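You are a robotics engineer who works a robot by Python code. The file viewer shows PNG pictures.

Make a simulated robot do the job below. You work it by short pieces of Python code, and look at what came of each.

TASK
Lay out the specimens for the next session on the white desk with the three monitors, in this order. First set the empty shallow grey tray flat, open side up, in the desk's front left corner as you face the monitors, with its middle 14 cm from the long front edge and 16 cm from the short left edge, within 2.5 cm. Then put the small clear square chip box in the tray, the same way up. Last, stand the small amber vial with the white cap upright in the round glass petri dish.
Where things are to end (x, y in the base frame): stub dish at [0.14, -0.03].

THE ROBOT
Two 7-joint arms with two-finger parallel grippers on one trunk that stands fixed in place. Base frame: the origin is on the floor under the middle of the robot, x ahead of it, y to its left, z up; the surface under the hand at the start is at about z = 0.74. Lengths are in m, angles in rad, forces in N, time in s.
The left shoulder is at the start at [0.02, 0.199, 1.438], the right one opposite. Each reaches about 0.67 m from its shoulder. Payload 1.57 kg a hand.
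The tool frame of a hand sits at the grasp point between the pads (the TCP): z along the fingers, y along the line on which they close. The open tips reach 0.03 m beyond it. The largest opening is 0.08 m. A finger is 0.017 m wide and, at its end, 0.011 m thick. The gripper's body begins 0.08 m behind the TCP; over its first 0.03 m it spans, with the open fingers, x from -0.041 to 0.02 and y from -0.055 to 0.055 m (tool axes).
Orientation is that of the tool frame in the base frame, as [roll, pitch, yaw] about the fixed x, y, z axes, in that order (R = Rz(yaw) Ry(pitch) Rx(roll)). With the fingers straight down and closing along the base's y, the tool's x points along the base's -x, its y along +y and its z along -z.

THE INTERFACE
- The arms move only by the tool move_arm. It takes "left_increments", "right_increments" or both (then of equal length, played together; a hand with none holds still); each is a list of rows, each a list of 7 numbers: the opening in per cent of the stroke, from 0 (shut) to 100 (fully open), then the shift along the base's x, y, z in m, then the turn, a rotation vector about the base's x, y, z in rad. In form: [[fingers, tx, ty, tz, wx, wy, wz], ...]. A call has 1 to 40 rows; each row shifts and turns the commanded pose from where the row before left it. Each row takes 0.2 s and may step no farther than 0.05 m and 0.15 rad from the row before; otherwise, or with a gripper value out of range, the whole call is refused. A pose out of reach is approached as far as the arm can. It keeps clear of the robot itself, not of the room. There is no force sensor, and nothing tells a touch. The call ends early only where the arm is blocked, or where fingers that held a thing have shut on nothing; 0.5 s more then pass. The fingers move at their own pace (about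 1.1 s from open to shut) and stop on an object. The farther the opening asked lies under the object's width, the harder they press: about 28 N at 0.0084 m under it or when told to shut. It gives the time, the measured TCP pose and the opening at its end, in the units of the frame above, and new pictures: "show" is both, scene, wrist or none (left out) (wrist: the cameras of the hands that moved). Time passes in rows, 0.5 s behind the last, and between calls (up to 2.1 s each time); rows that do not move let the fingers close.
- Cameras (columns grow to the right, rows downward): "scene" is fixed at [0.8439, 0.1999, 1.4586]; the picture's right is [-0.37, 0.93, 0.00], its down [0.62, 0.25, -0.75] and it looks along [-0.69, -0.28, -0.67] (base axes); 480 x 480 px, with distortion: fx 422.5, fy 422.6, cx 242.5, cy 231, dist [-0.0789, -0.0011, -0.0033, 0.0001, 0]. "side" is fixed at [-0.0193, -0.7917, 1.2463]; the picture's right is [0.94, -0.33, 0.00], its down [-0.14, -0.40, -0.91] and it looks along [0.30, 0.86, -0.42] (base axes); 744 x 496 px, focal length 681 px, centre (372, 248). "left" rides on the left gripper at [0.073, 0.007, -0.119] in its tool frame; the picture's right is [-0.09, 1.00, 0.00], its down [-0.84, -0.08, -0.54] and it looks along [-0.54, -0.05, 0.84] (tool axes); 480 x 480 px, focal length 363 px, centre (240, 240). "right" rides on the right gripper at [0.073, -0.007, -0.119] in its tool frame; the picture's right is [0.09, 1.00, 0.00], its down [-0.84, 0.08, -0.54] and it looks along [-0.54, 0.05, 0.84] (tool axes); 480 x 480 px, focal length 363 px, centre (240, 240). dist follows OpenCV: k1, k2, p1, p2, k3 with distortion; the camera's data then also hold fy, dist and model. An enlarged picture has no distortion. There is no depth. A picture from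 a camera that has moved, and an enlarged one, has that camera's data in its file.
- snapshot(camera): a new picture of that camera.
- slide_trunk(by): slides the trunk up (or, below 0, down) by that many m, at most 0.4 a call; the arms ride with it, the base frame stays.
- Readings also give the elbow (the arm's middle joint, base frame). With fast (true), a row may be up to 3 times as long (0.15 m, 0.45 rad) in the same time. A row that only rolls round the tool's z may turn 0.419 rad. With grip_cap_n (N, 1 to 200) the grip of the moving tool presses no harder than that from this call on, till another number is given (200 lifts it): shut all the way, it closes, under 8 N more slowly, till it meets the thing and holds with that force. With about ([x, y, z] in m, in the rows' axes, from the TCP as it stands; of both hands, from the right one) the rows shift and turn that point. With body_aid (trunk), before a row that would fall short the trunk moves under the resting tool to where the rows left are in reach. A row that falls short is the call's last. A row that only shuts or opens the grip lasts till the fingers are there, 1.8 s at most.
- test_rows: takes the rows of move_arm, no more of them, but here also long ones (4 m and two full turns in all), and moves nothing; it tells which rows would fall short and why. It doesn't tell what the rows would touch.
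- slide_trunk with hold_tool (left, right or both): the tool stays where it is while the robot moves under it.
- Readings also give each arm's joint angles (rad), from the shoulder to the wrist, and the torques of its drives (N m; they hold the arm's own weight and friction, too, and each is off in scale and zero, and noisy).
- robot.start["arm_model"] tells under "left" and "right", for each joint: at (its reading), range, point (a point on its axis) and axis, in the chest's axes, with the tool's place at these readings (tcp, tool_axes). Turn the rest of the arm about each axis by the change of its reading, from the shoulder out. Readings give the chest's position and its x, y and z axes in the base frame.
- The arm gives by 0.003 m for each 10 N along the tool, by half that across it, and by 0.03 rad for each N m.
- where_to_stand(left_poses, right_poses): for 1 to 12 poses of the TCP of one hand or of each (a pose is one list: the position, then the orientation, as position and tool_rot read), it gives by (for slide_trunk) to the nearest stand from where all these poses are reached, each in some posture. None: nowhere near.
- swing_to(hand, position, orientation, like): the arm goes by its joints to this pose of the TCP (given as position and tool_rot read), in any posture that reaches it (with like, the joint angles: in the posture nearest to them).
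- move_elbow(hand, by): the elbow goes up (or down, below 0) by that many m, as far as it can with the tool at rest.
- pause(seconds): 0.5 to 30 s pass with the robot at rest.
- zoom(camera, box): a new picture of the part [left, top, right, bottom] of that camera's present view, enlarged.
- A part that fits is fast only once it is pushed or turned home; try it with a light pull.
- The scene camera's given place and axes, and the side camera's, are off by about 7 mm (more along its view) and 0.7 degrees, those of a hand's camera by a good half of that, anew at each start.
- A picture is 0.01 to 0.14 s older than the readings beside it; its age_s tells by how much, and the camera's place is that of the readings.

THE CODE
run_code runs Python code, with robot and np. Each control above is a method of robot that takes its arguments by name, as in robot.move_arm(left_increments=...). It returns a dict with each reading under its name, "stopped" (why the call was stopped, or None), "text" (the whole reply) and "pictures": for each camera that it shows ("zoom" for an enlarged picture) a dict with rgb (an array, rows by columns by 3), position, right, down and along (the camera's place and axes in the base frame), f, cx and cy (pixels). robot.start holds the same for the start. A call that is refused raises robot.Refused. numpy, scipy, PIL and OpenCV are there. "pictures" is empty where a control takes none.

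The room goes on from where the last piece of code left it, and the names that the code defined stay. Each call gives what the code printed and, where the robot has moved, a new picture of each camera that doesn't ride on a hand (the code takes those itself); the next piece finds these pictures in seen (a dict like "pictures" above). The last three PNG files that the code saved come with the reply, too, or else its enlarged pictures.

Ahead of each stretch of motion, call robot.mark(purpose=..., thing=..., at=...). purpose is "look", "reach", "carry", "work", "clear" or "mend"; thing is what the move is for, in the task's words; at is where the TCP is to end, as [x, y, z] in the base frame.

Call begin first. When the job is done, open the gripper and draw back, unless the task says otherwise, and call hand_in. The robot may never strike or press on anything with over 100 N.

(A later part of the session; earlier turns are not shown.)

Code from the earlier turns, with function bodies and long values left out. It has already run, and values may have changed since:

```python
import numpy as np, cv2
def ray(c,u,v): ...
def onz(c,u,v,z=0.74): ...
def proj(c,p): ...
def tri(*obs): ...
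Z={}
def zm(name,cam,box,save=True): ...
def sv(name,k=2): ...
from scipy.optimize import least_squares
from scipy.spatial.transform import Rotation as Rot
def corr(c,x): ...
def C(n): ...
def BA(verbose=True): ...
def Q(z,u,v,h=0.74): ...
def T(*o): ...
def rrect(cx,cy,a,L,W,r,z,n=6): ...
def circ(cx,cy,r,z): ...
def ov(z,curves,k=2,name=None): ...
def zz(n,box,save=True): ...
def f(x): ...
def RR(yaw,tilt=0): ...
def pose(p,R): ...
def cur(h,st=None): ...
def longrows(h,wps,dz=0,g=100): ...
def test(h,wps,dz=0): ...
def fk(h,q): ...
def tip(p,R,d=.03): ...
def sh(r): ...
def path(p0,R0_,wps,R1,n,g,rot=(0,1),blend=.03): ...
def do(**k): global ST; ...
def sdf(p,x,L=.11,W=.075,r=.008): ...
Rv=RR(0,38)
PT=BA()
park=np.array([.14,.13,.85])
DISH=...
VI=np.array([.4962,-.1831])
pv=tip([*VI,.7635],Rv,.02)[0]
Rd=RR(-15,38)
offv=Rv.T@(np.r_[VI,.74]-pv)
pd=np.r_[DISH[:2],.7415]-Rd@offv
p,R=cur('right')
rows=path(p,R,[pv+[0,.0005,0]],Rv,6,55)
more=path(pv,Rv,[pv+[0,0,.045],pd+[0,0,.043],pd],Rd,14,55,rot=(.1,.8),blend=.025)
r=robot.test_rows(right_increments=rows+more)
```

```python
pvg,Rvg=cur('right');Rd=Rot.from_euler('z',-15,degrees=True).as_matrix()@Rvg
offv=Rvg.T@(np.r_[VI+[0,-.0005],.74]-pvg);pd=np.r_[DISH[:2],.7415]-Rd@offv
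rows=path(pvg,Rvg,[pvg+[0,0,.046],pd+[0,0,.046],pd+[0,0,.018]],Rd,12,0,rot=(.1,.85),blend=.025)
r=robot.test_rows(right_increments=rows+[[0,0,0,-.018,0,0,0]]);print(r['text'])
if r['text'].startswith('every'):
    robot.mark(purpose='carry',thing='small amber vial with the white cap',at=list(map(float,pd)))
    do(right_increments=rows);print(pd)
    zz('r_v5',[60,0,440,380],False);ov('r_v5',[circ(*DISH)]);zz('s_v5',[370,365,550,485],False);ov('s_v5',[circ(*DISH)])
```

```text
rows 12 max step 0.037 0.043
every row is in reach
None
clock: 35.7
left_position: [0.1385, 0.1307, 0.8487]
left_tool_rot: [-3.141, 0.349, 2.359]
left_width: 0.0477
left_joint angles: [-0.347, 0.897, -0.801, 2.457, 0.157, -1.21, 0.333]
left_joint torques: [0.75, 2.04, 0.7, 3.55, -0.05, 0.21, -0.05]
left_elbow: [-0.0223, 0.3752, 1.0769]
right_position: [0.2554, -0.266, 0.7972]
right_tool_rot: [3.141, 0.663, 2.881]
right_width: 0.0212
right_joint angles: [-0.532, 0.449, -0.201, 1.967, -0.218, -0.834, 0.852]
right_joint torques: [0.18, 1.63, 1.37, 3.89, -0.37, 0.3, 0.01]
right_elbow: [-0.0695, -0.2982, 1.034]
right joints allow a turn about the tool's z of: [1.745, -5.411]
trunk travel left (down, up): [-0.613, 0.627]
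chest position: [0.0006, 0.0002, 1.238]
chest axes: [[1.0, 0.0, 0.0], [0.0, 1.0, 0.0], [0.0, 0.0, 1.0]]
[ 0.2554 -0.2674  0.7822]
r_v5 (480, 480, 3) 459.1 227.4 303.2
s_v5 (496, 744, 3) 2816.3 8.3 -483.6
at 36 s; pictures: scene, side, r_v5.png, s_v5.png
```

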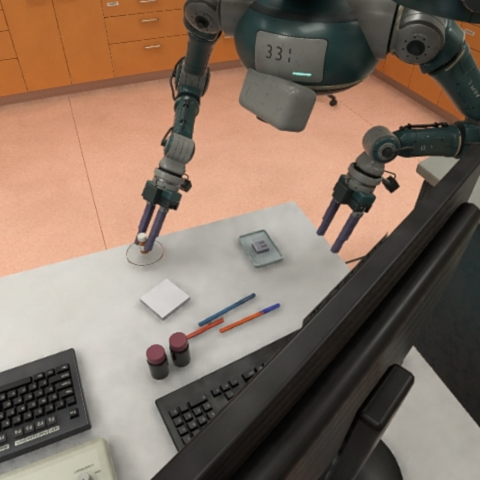

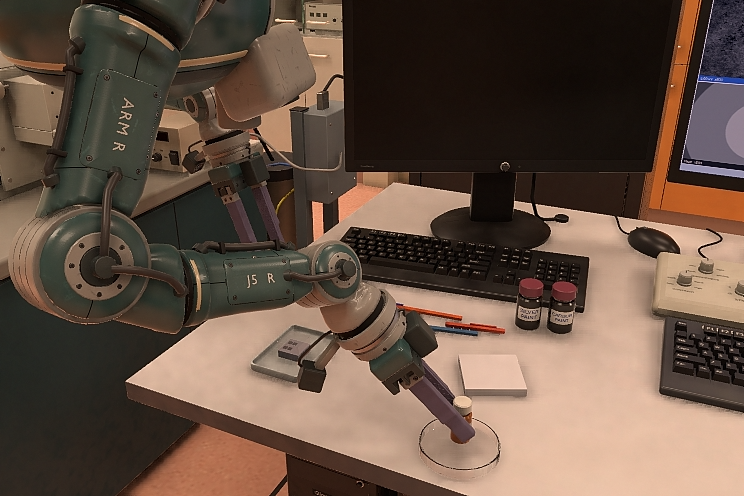

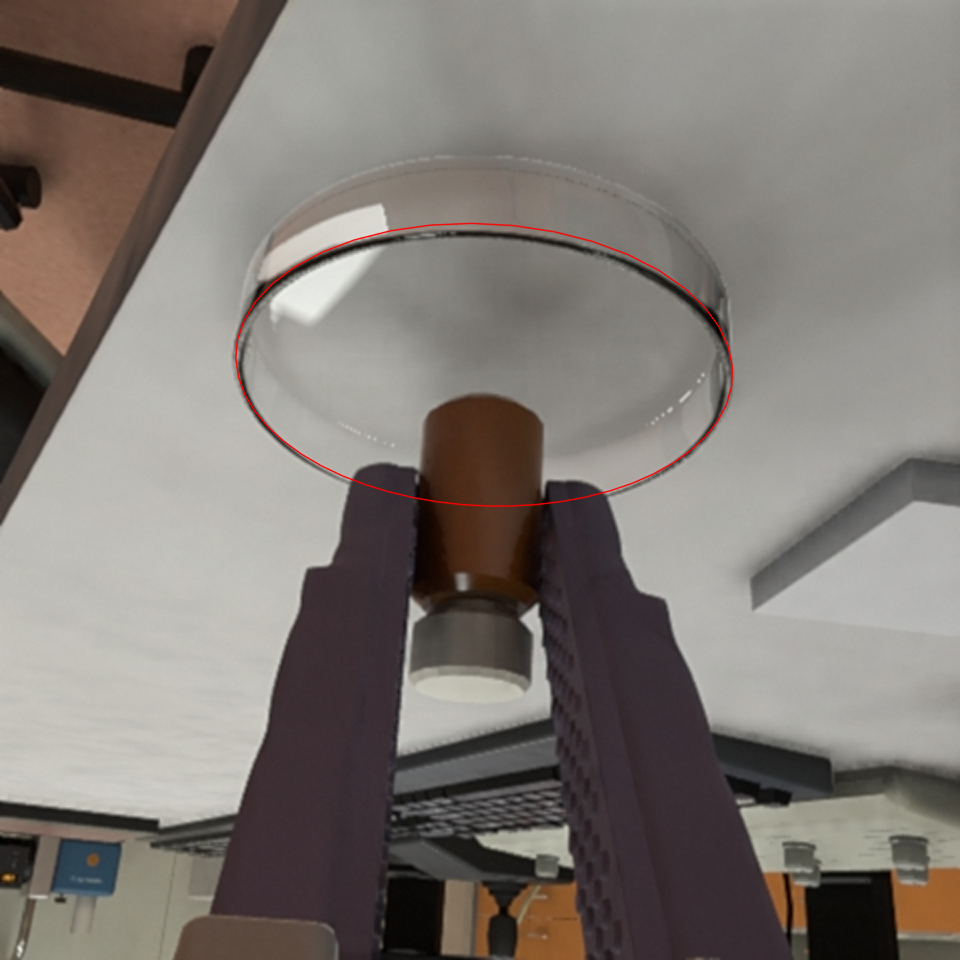

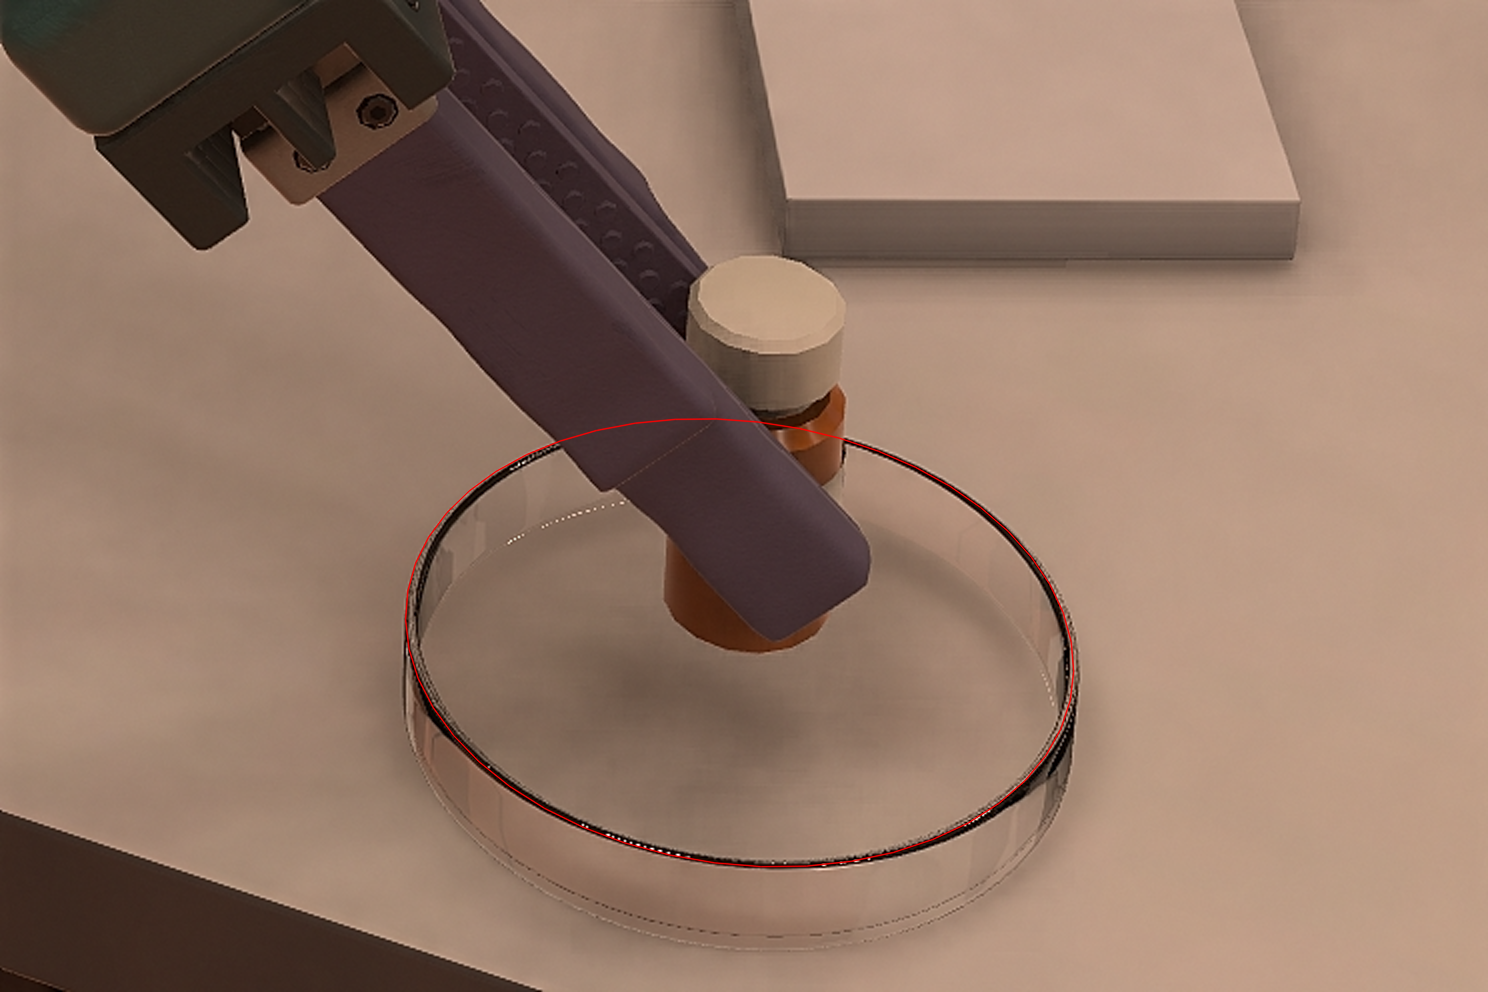

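```python
p,R=cur('right')
do(right_increments=path(p,R,[p+[0,0,-.0156]],R,4,0))
zz('r_v6',[120,100,380,360]);zz('s_v6',[370,365,550,485])
```

```text
rows 4 max step 0.005 0.0
None
clock: 36.8
left_position: [0.1385, 0.1304, 0.8487]
left_tool_rot: [-3.141, 0.352, 2.357]
left_width: 0.0477
left_joint angles: [-0.347, 0.897, -0.803, 2.457, 0.157, -1.21, 0.333]
left_joint torques: [0.77, 1.9, 0.6, 3.25, -0.08, 0.28, -0.06]
left_elbow: [-0.0223, 0.3752, 1.0769]
right_position: [0.257, -0.2655, 0.7846]
right_tool_rot: [3.141, 0.663, 2.881]
right_width: 0.0212
right_joint angles: [-0.513, 0.424, -0.208, 1.895, -0.243, -0.784, 0.857]
right_joint torques: [-0.26, 1.3, 0.79, 2.3, -0.15, 0.21, 0.03]
right_elbow: [-0.0629, -0.2934, 1.0324]
right joints allow a turn about the tool's z of: [1.745, -5.585]
trunk travel left (down, up): [-0.613, 0.627]
chest position: [0.0006, -0.0, 1.2381]
chest axes: [[1.0, 0.0, -0.0001], [0.0, 1.0, -0.0002], [0.0001, 0.0002, 1.0]]
r_v6 (480, 480, 3) 670.9 221.5 258.5
s_v6 (496, 744, 3) 2816.3 8.3 -483.6
at 37 s; pictures: scene, side, r_v6.png, s_v6.png
```

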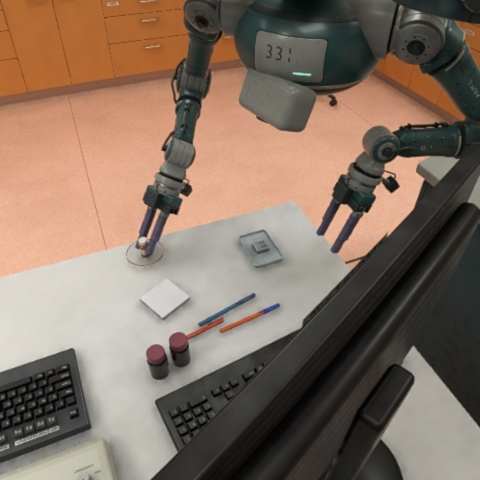

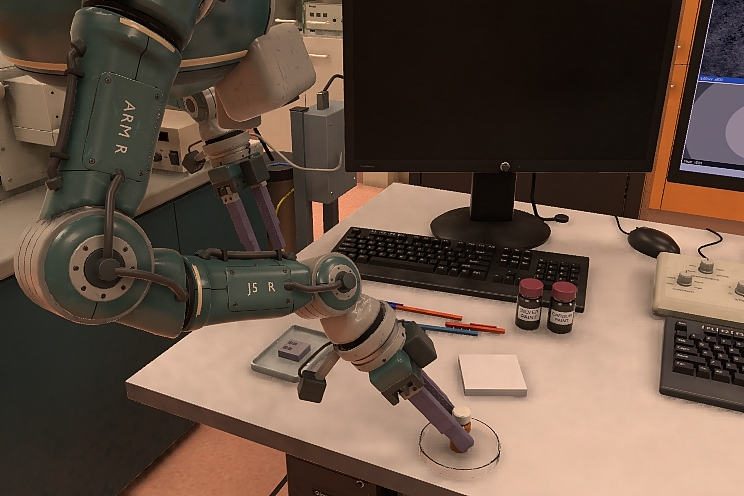

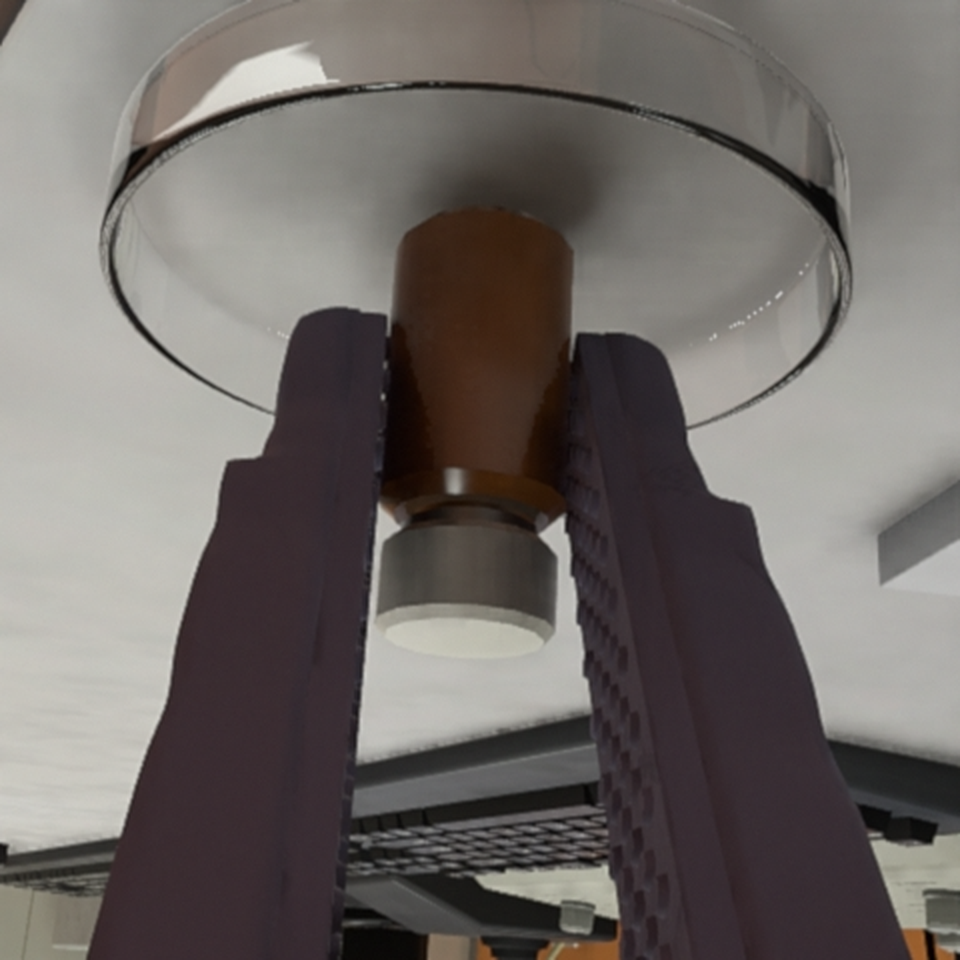

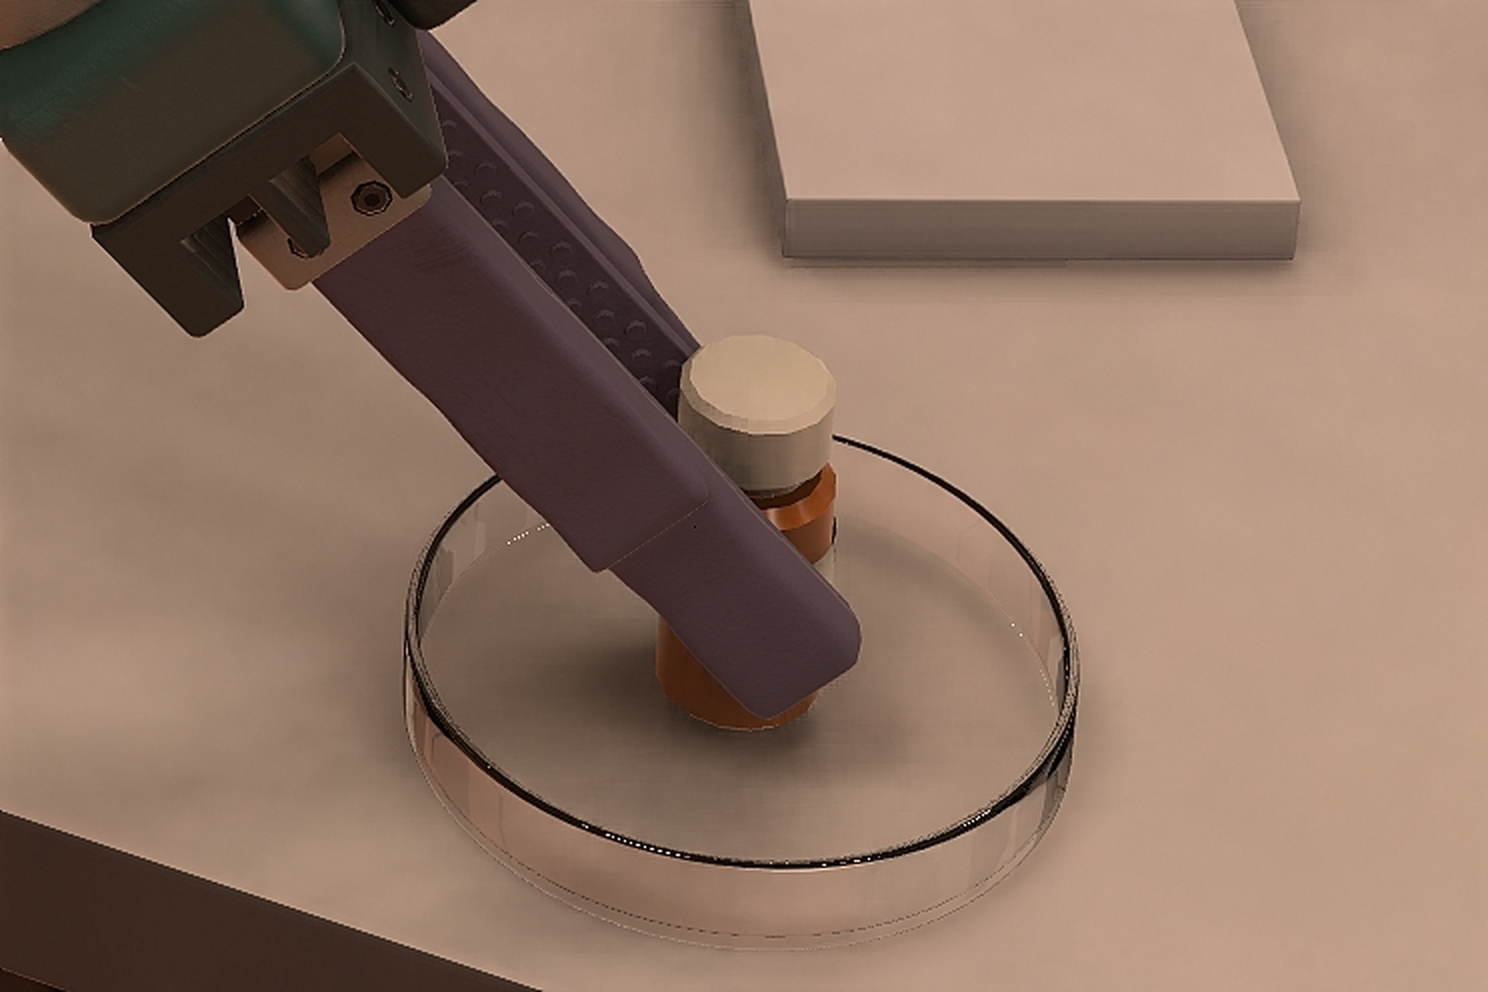

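```python
zz('c_v6',[105,205,185,285]);zz('s_v7',[400,395,520,475])
r=robot.snapshot(camera='right');print(r['pictures']['right']['position'],Z['r_v6']['position'])
print(T(('c_tray',409,709),('s_tray',344,47)),T(('c_t2',761,822),('s_v',762,373)))
```

```text
c_v6 (480, 480, 3) 2490.7 819.4 155.6
s_v7 (496, 744, 3) 4224.5 -173.6 -911.4
[ 0.1274 -0.2389  0.8314] [ 0.1274 -0.2389  0.8314]
(array([ 0.4959, -0.1824,  0.7894]), [0.0001, 0.0001]) (array([ 0.4961, -0.1824,  0.7896]), [0.0005, 0.0005])
at 37 s; pictures: c_v6.png, s_v7.png
```

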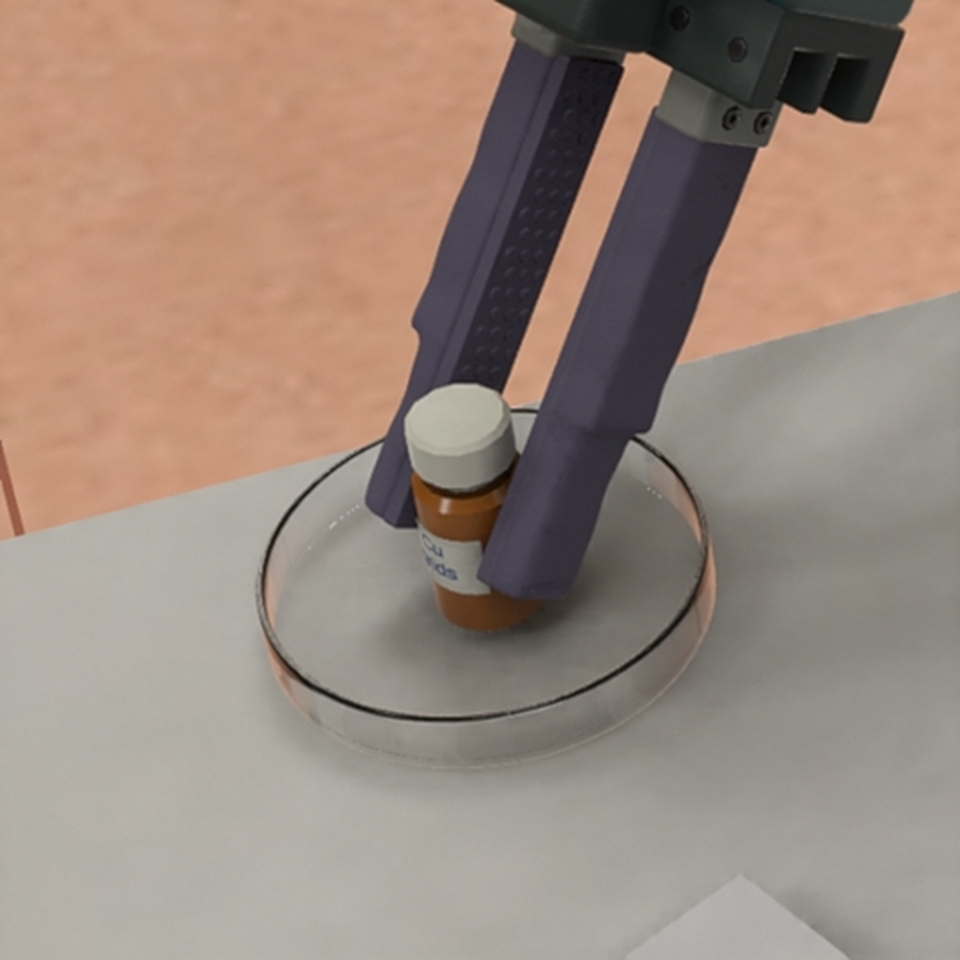

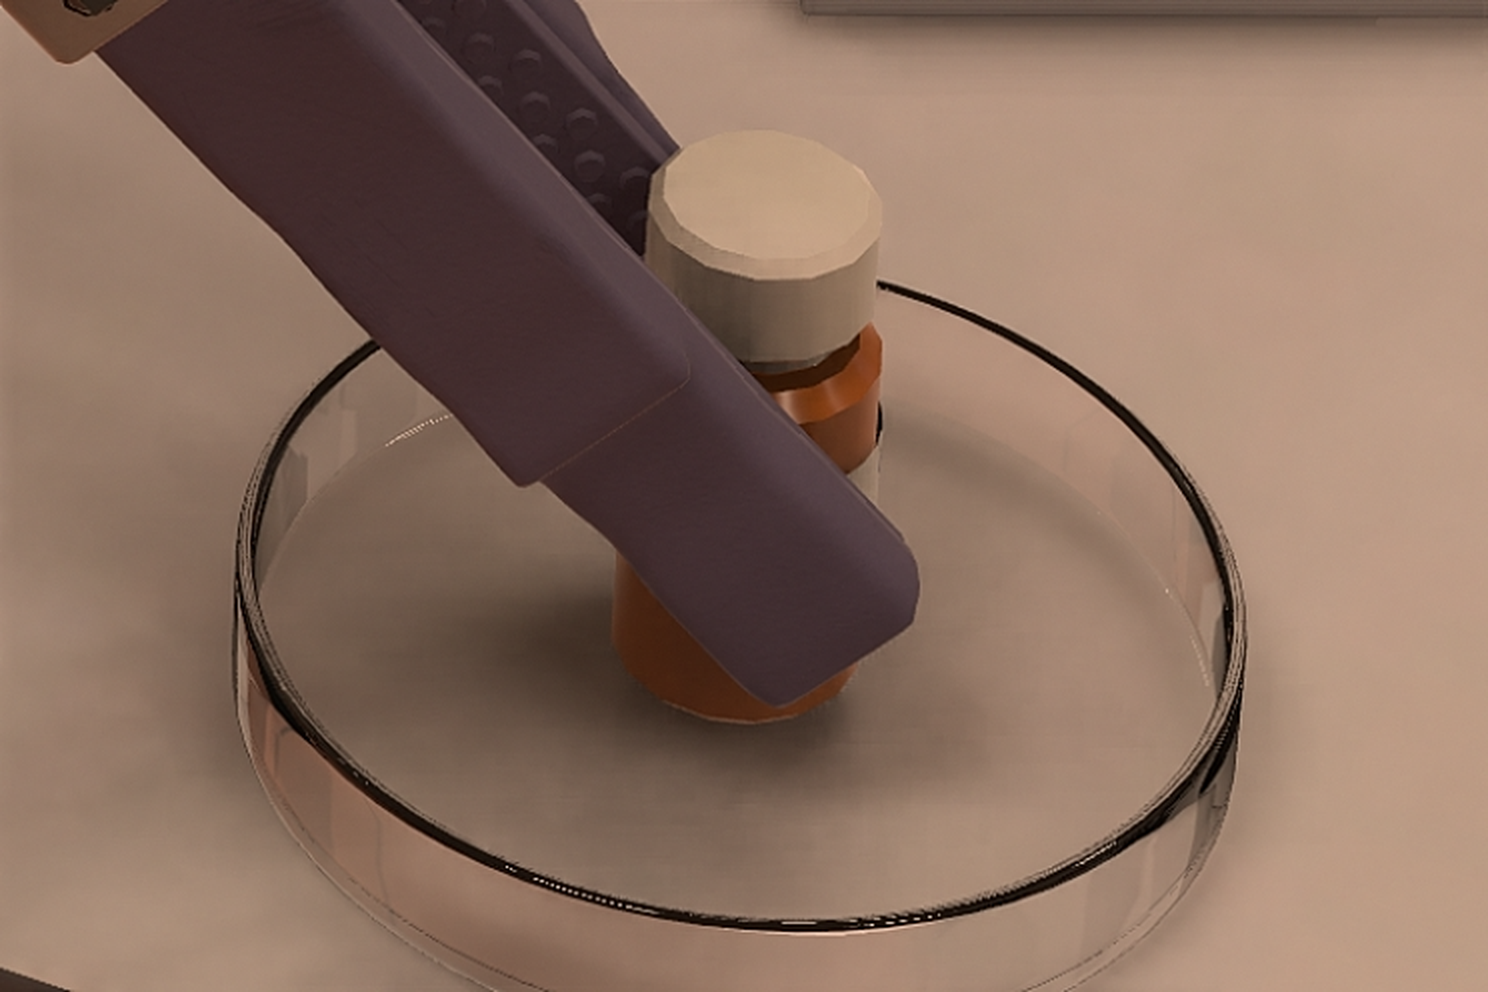

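```python
cp=T(('c_v6',458,417),('s_v7',766,195));print(cp)
gap=cp[0][2]-.7895-.0018;print('gap',gap)
if gap>.0008:
    d=float(min(gap+.0004,.003))
    do(right_increments=[[0,0,0,-d/2,0,0,0]]*2)
    zz('s_v8',[400,395,520,475]);zz('r_v8',[120,100,380,360])
```

```text
(array([ 0.2691, -0.2689,  0.7935]), [0.0001, 0.0001])
gap 0.002192501070822163
None
clock: 37.3
left_position: [0.1387, 0.1303, 0.8486]
left_tool_rot: [3.141, 0.351, 2.356]
left_width: 0.0477
left_joint angles: [-0.347, 0.897, -0.803, 2.457, 0.157, -1.21, 0.333]
left_joint torques: [0.83, 1.87, 0.65, 3.34, -0.09, 0.25, -0.05]
left_elbow: [-0.0223, 0.3752, 1.0769]
right_position: [0.2569, -0.2656, 0.7844]
right_tool_rot: [3.137, 0.669, 2.881]
right_width: 0.0212
right_joint angles: [-0.517, 0.422, -0.206, 1.894, -0.246, -0.775, 0.86]
right_joint torques: [-1.29, 1.53, 0.66, 0.87, 0.04, -0.19, 0.03]
right_elbow: [-0.0679, -0.292, 1.034]
right joints allow a turn about the tool's z of: [1.745, -5.585]
trunk travel left (down, up): [-0.613, 0.627]
chest position: [0.0006, -0.0, 1.2381]
chest axes: [[1.0, 0.0, 0.0001], [0.0, 1.0, -0.0003], [-0.0001, 0.0003, 1.0]]
s_v8 (496, 744, 3) 4224.5 -173.6 -911.4
r_v8 (480, 480, 3) 670.9 221.5 258.5
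at 37 s; pictures: scene, side, s_v8.png, r_v8.png
```

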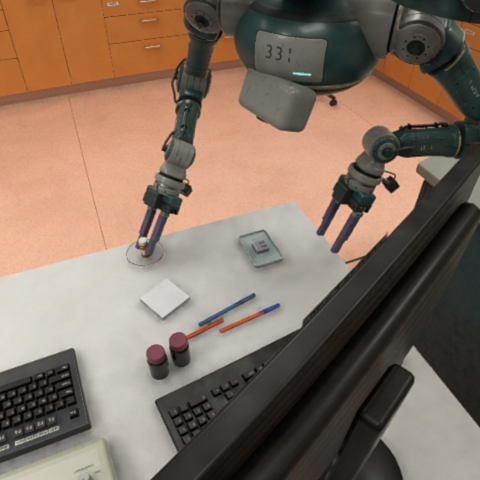

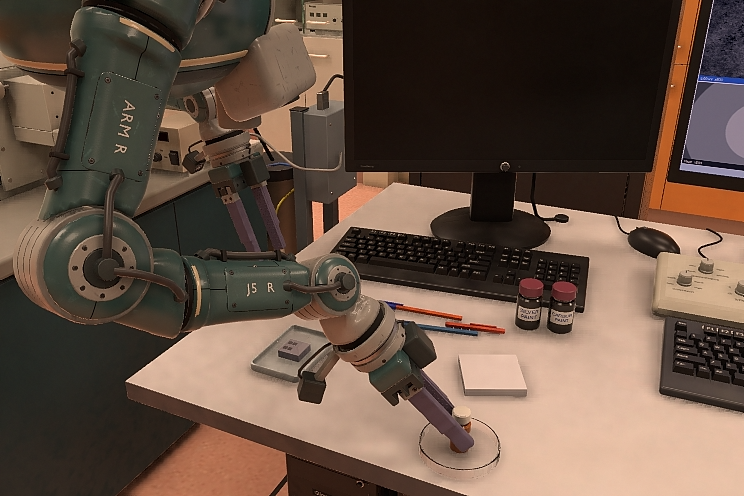

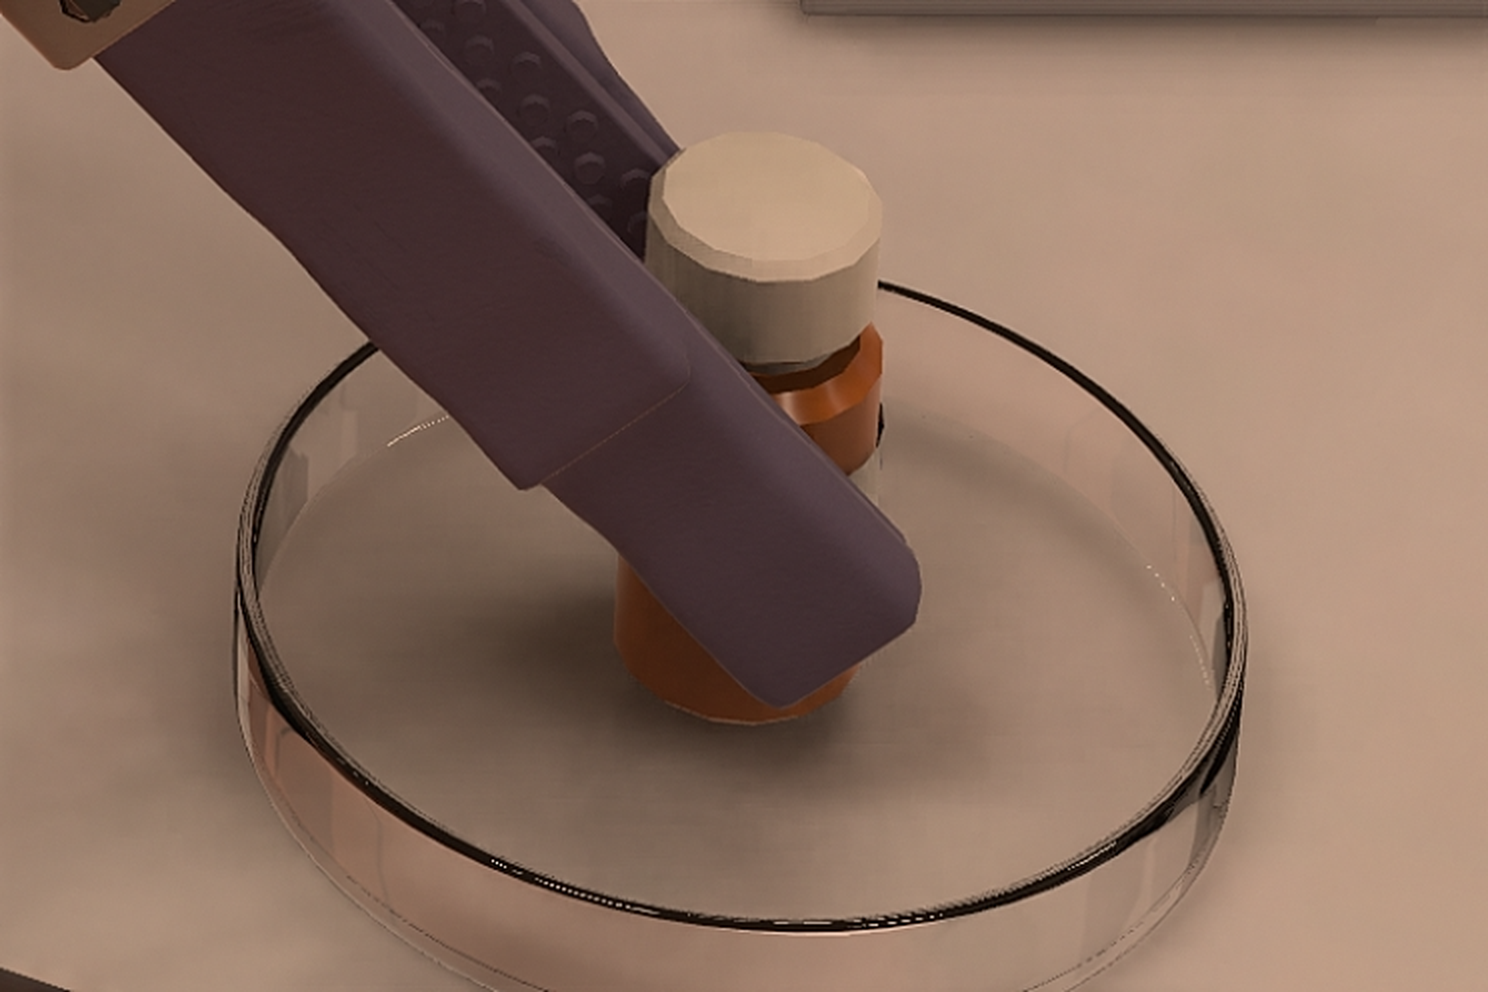

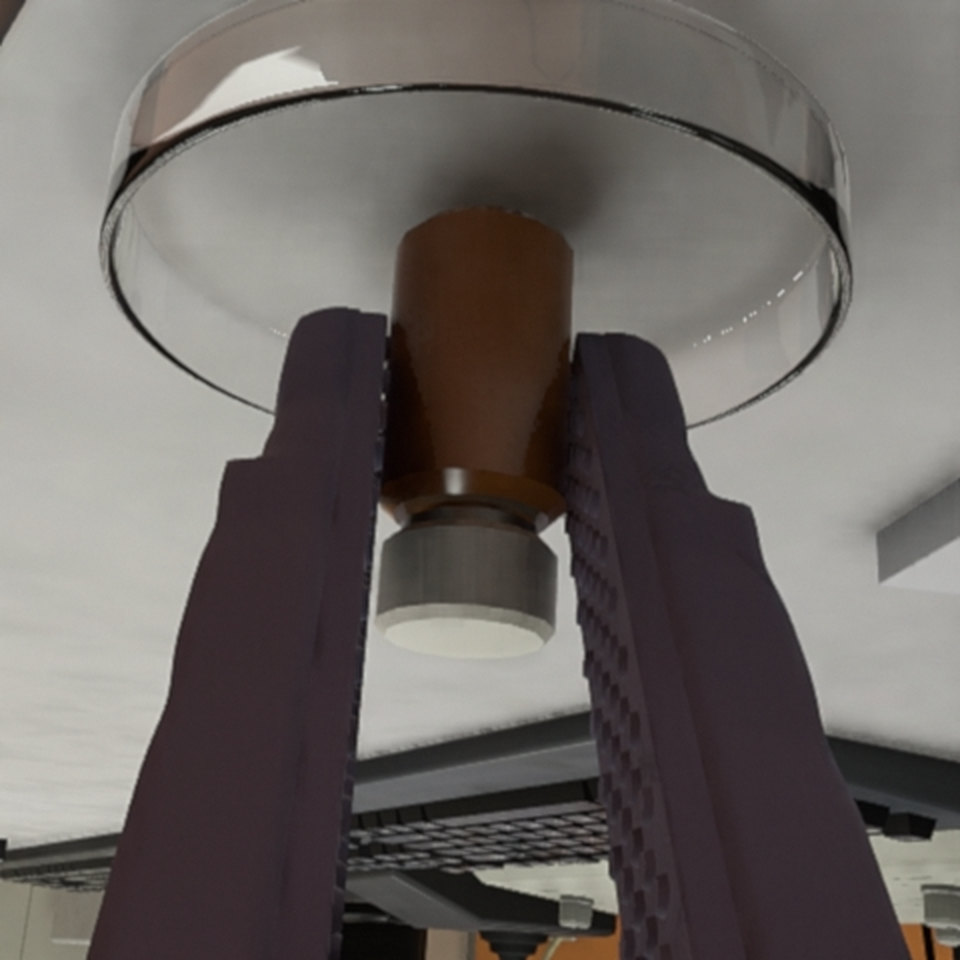

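```python
p,R=cur('right');end=p-.06*R[:,2]+[0,0,.05]
rows=[[55,0,0,.0025,0,0,0],[55,0,0,0,0,0,0],[55,0,0,0,0,0,0],[55,0,0,0,0,0,0]]+path(p,R,[p-.04*R[:,2],end],R,7,55)
r=robot.test_rows(right_increments=rows);print(r['text'])
if r['text'].startswith('every'):
    robot.mark(purpose='clear',thing='small amber vial with the white cap',at=list(map(float,end)))
    do(right_increments=rows)
    zz('s_f1',[230,290,530,490]);zz('c_f1',[110,165,310,365]);zz('c_f2',[230,195,340,305])
```

```text
rows 7 max step 0.023 0.0
every row is in reach
None
clock: 39.8
left_position: [0.1386, 0.1307, 0.8487]
left_tool_rot: [-3.14, 0.348, 2.357]
left_width: 0.0477
left_joint angles: [-0.347, 0.897, -0.801, 2.459, 0.159, -1.211, 0.333]
left_joint torques: [0.74, 1.52, 0.62, 3.62, -0.09, 0.17, -0.05]
left_elbow: [-0.0177, 0.375, 1.0769]
right_position: [0.2204, -0.2594, 0.8817]
right_tool_rot: [3.138, 0.668, 2.871]
right_width: 0.0441
right_joint angles: [-0.773, 0.524, -0.108, 2.442, -0.197, -1.089, 0.846]
right_joint torques: [-0.99, 2.12, 1.24, 3.67, -0.41, 0.38, 0.0]
right_elbow: [-0.1074, -0.318, 1.0724]
right joints allow a turn about the tool's z of: [1.571, -4.887]
trunk travel left (down, up): [-0.613, 0.627]
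chest position: [0.0006, 0.0002, 1.2375]
chest axes: [[1.0, 0.0, 0.0], [0.0, 1.0, 0.0], [0.0, 0.0, 1.0]]
s_f1 (496, 744, 3) 1689.8 352.2 -104.2
c_f1 (480, 480, 3) 997.2 318.6 156.9
c_f2 (480, 480, 3) 1829.5 54.2 156.2
at 40 s; pictures: scene, side, s_f1.png, c_f1.png, c_f2.png
```

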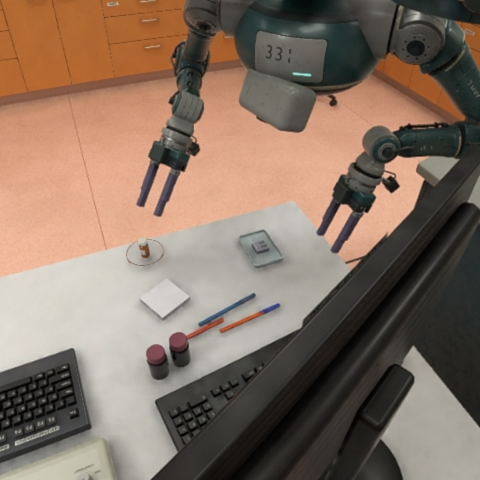

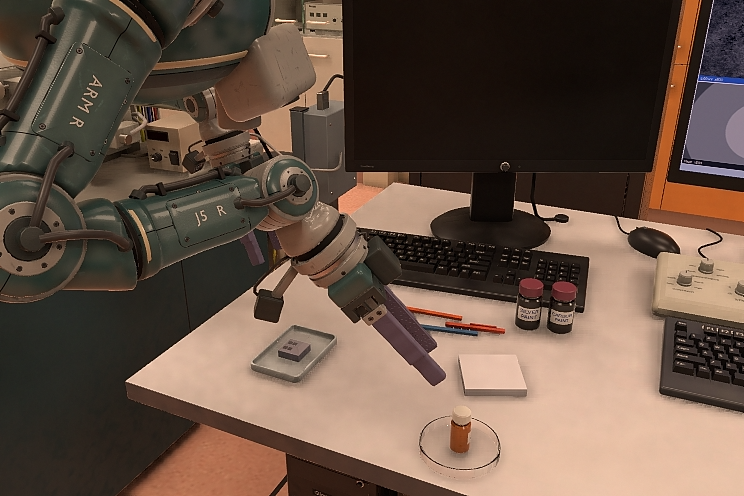

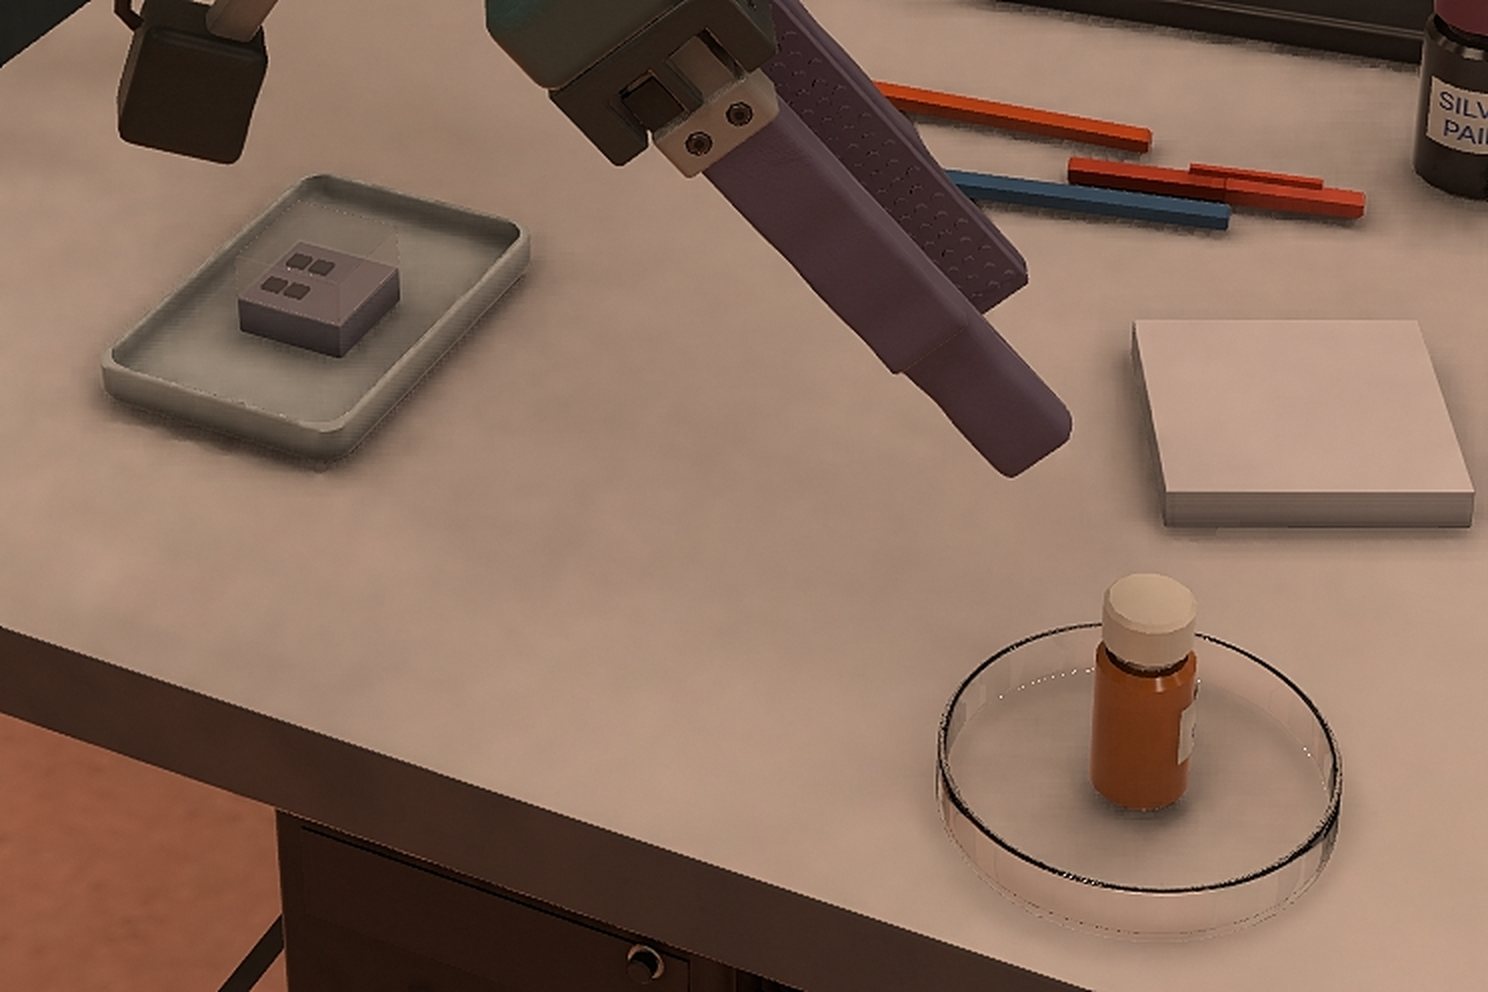

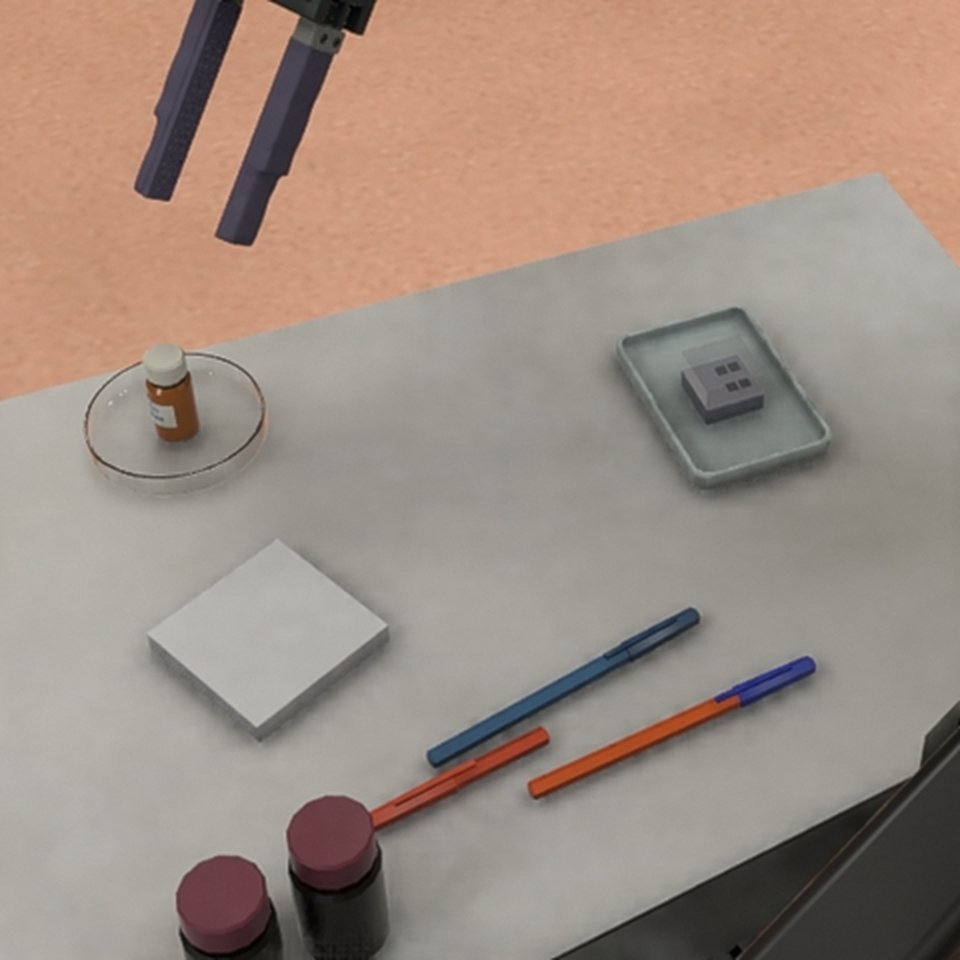

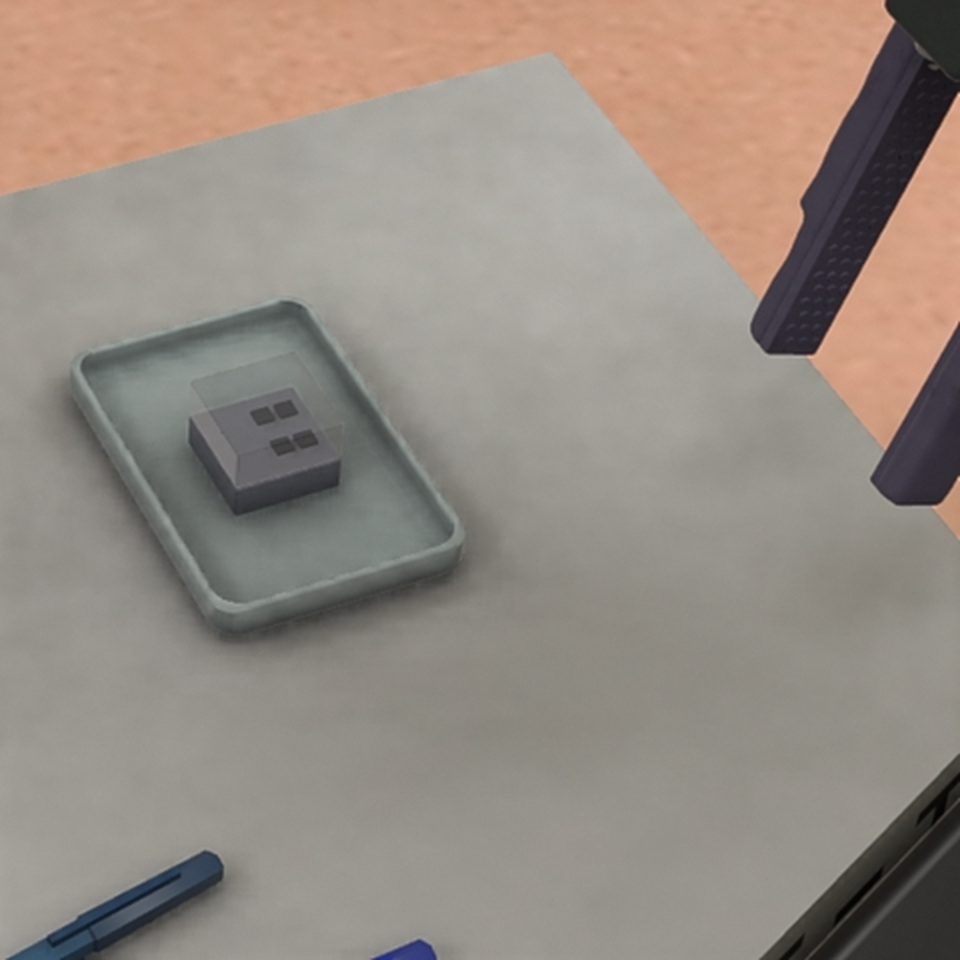

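```python
cs=[T(('s_f1',*a),('c_f2',*b))[0] for a,b in [((112,356),(295,302)),((322,178),(455,535)),((520,230),(224,601)),((331,420),(84,358))]]
m=np.mean(cs,0);co=T(('c_f2',551,53),('s_corner',127,749))[0];d=(m-co)[:2]
print(np.array(cs));print('middle',m,'from front',d@[.7071,.7071],'from left',d@[.7071,-.7071])
print('cap',T(('s_f1',1151,600),('c_f1',164,357)),DISH)
```

```text
[[ 0.085  -0.0405  0.7518]
 [ 0.1577  0.0304  0.7513]
 [ 0.2033 -0.0176  0.7518]
 [ 0.1315 -0.0874  0.7522]]
middle [ 0.1444 -0.0288  0.7518] from front 0.13999152103857204 from left 0.16622004409552865
cap (array([ 0.2694, -0.269 ,  0.7932]), [0.0001, 0.0001]) [ 0.268  -0.2702  0.0436  0.7536]
at 40 s; pictures: none, as the robot has not moved
```

Request:
hand_in()

```text
Handed in.
```

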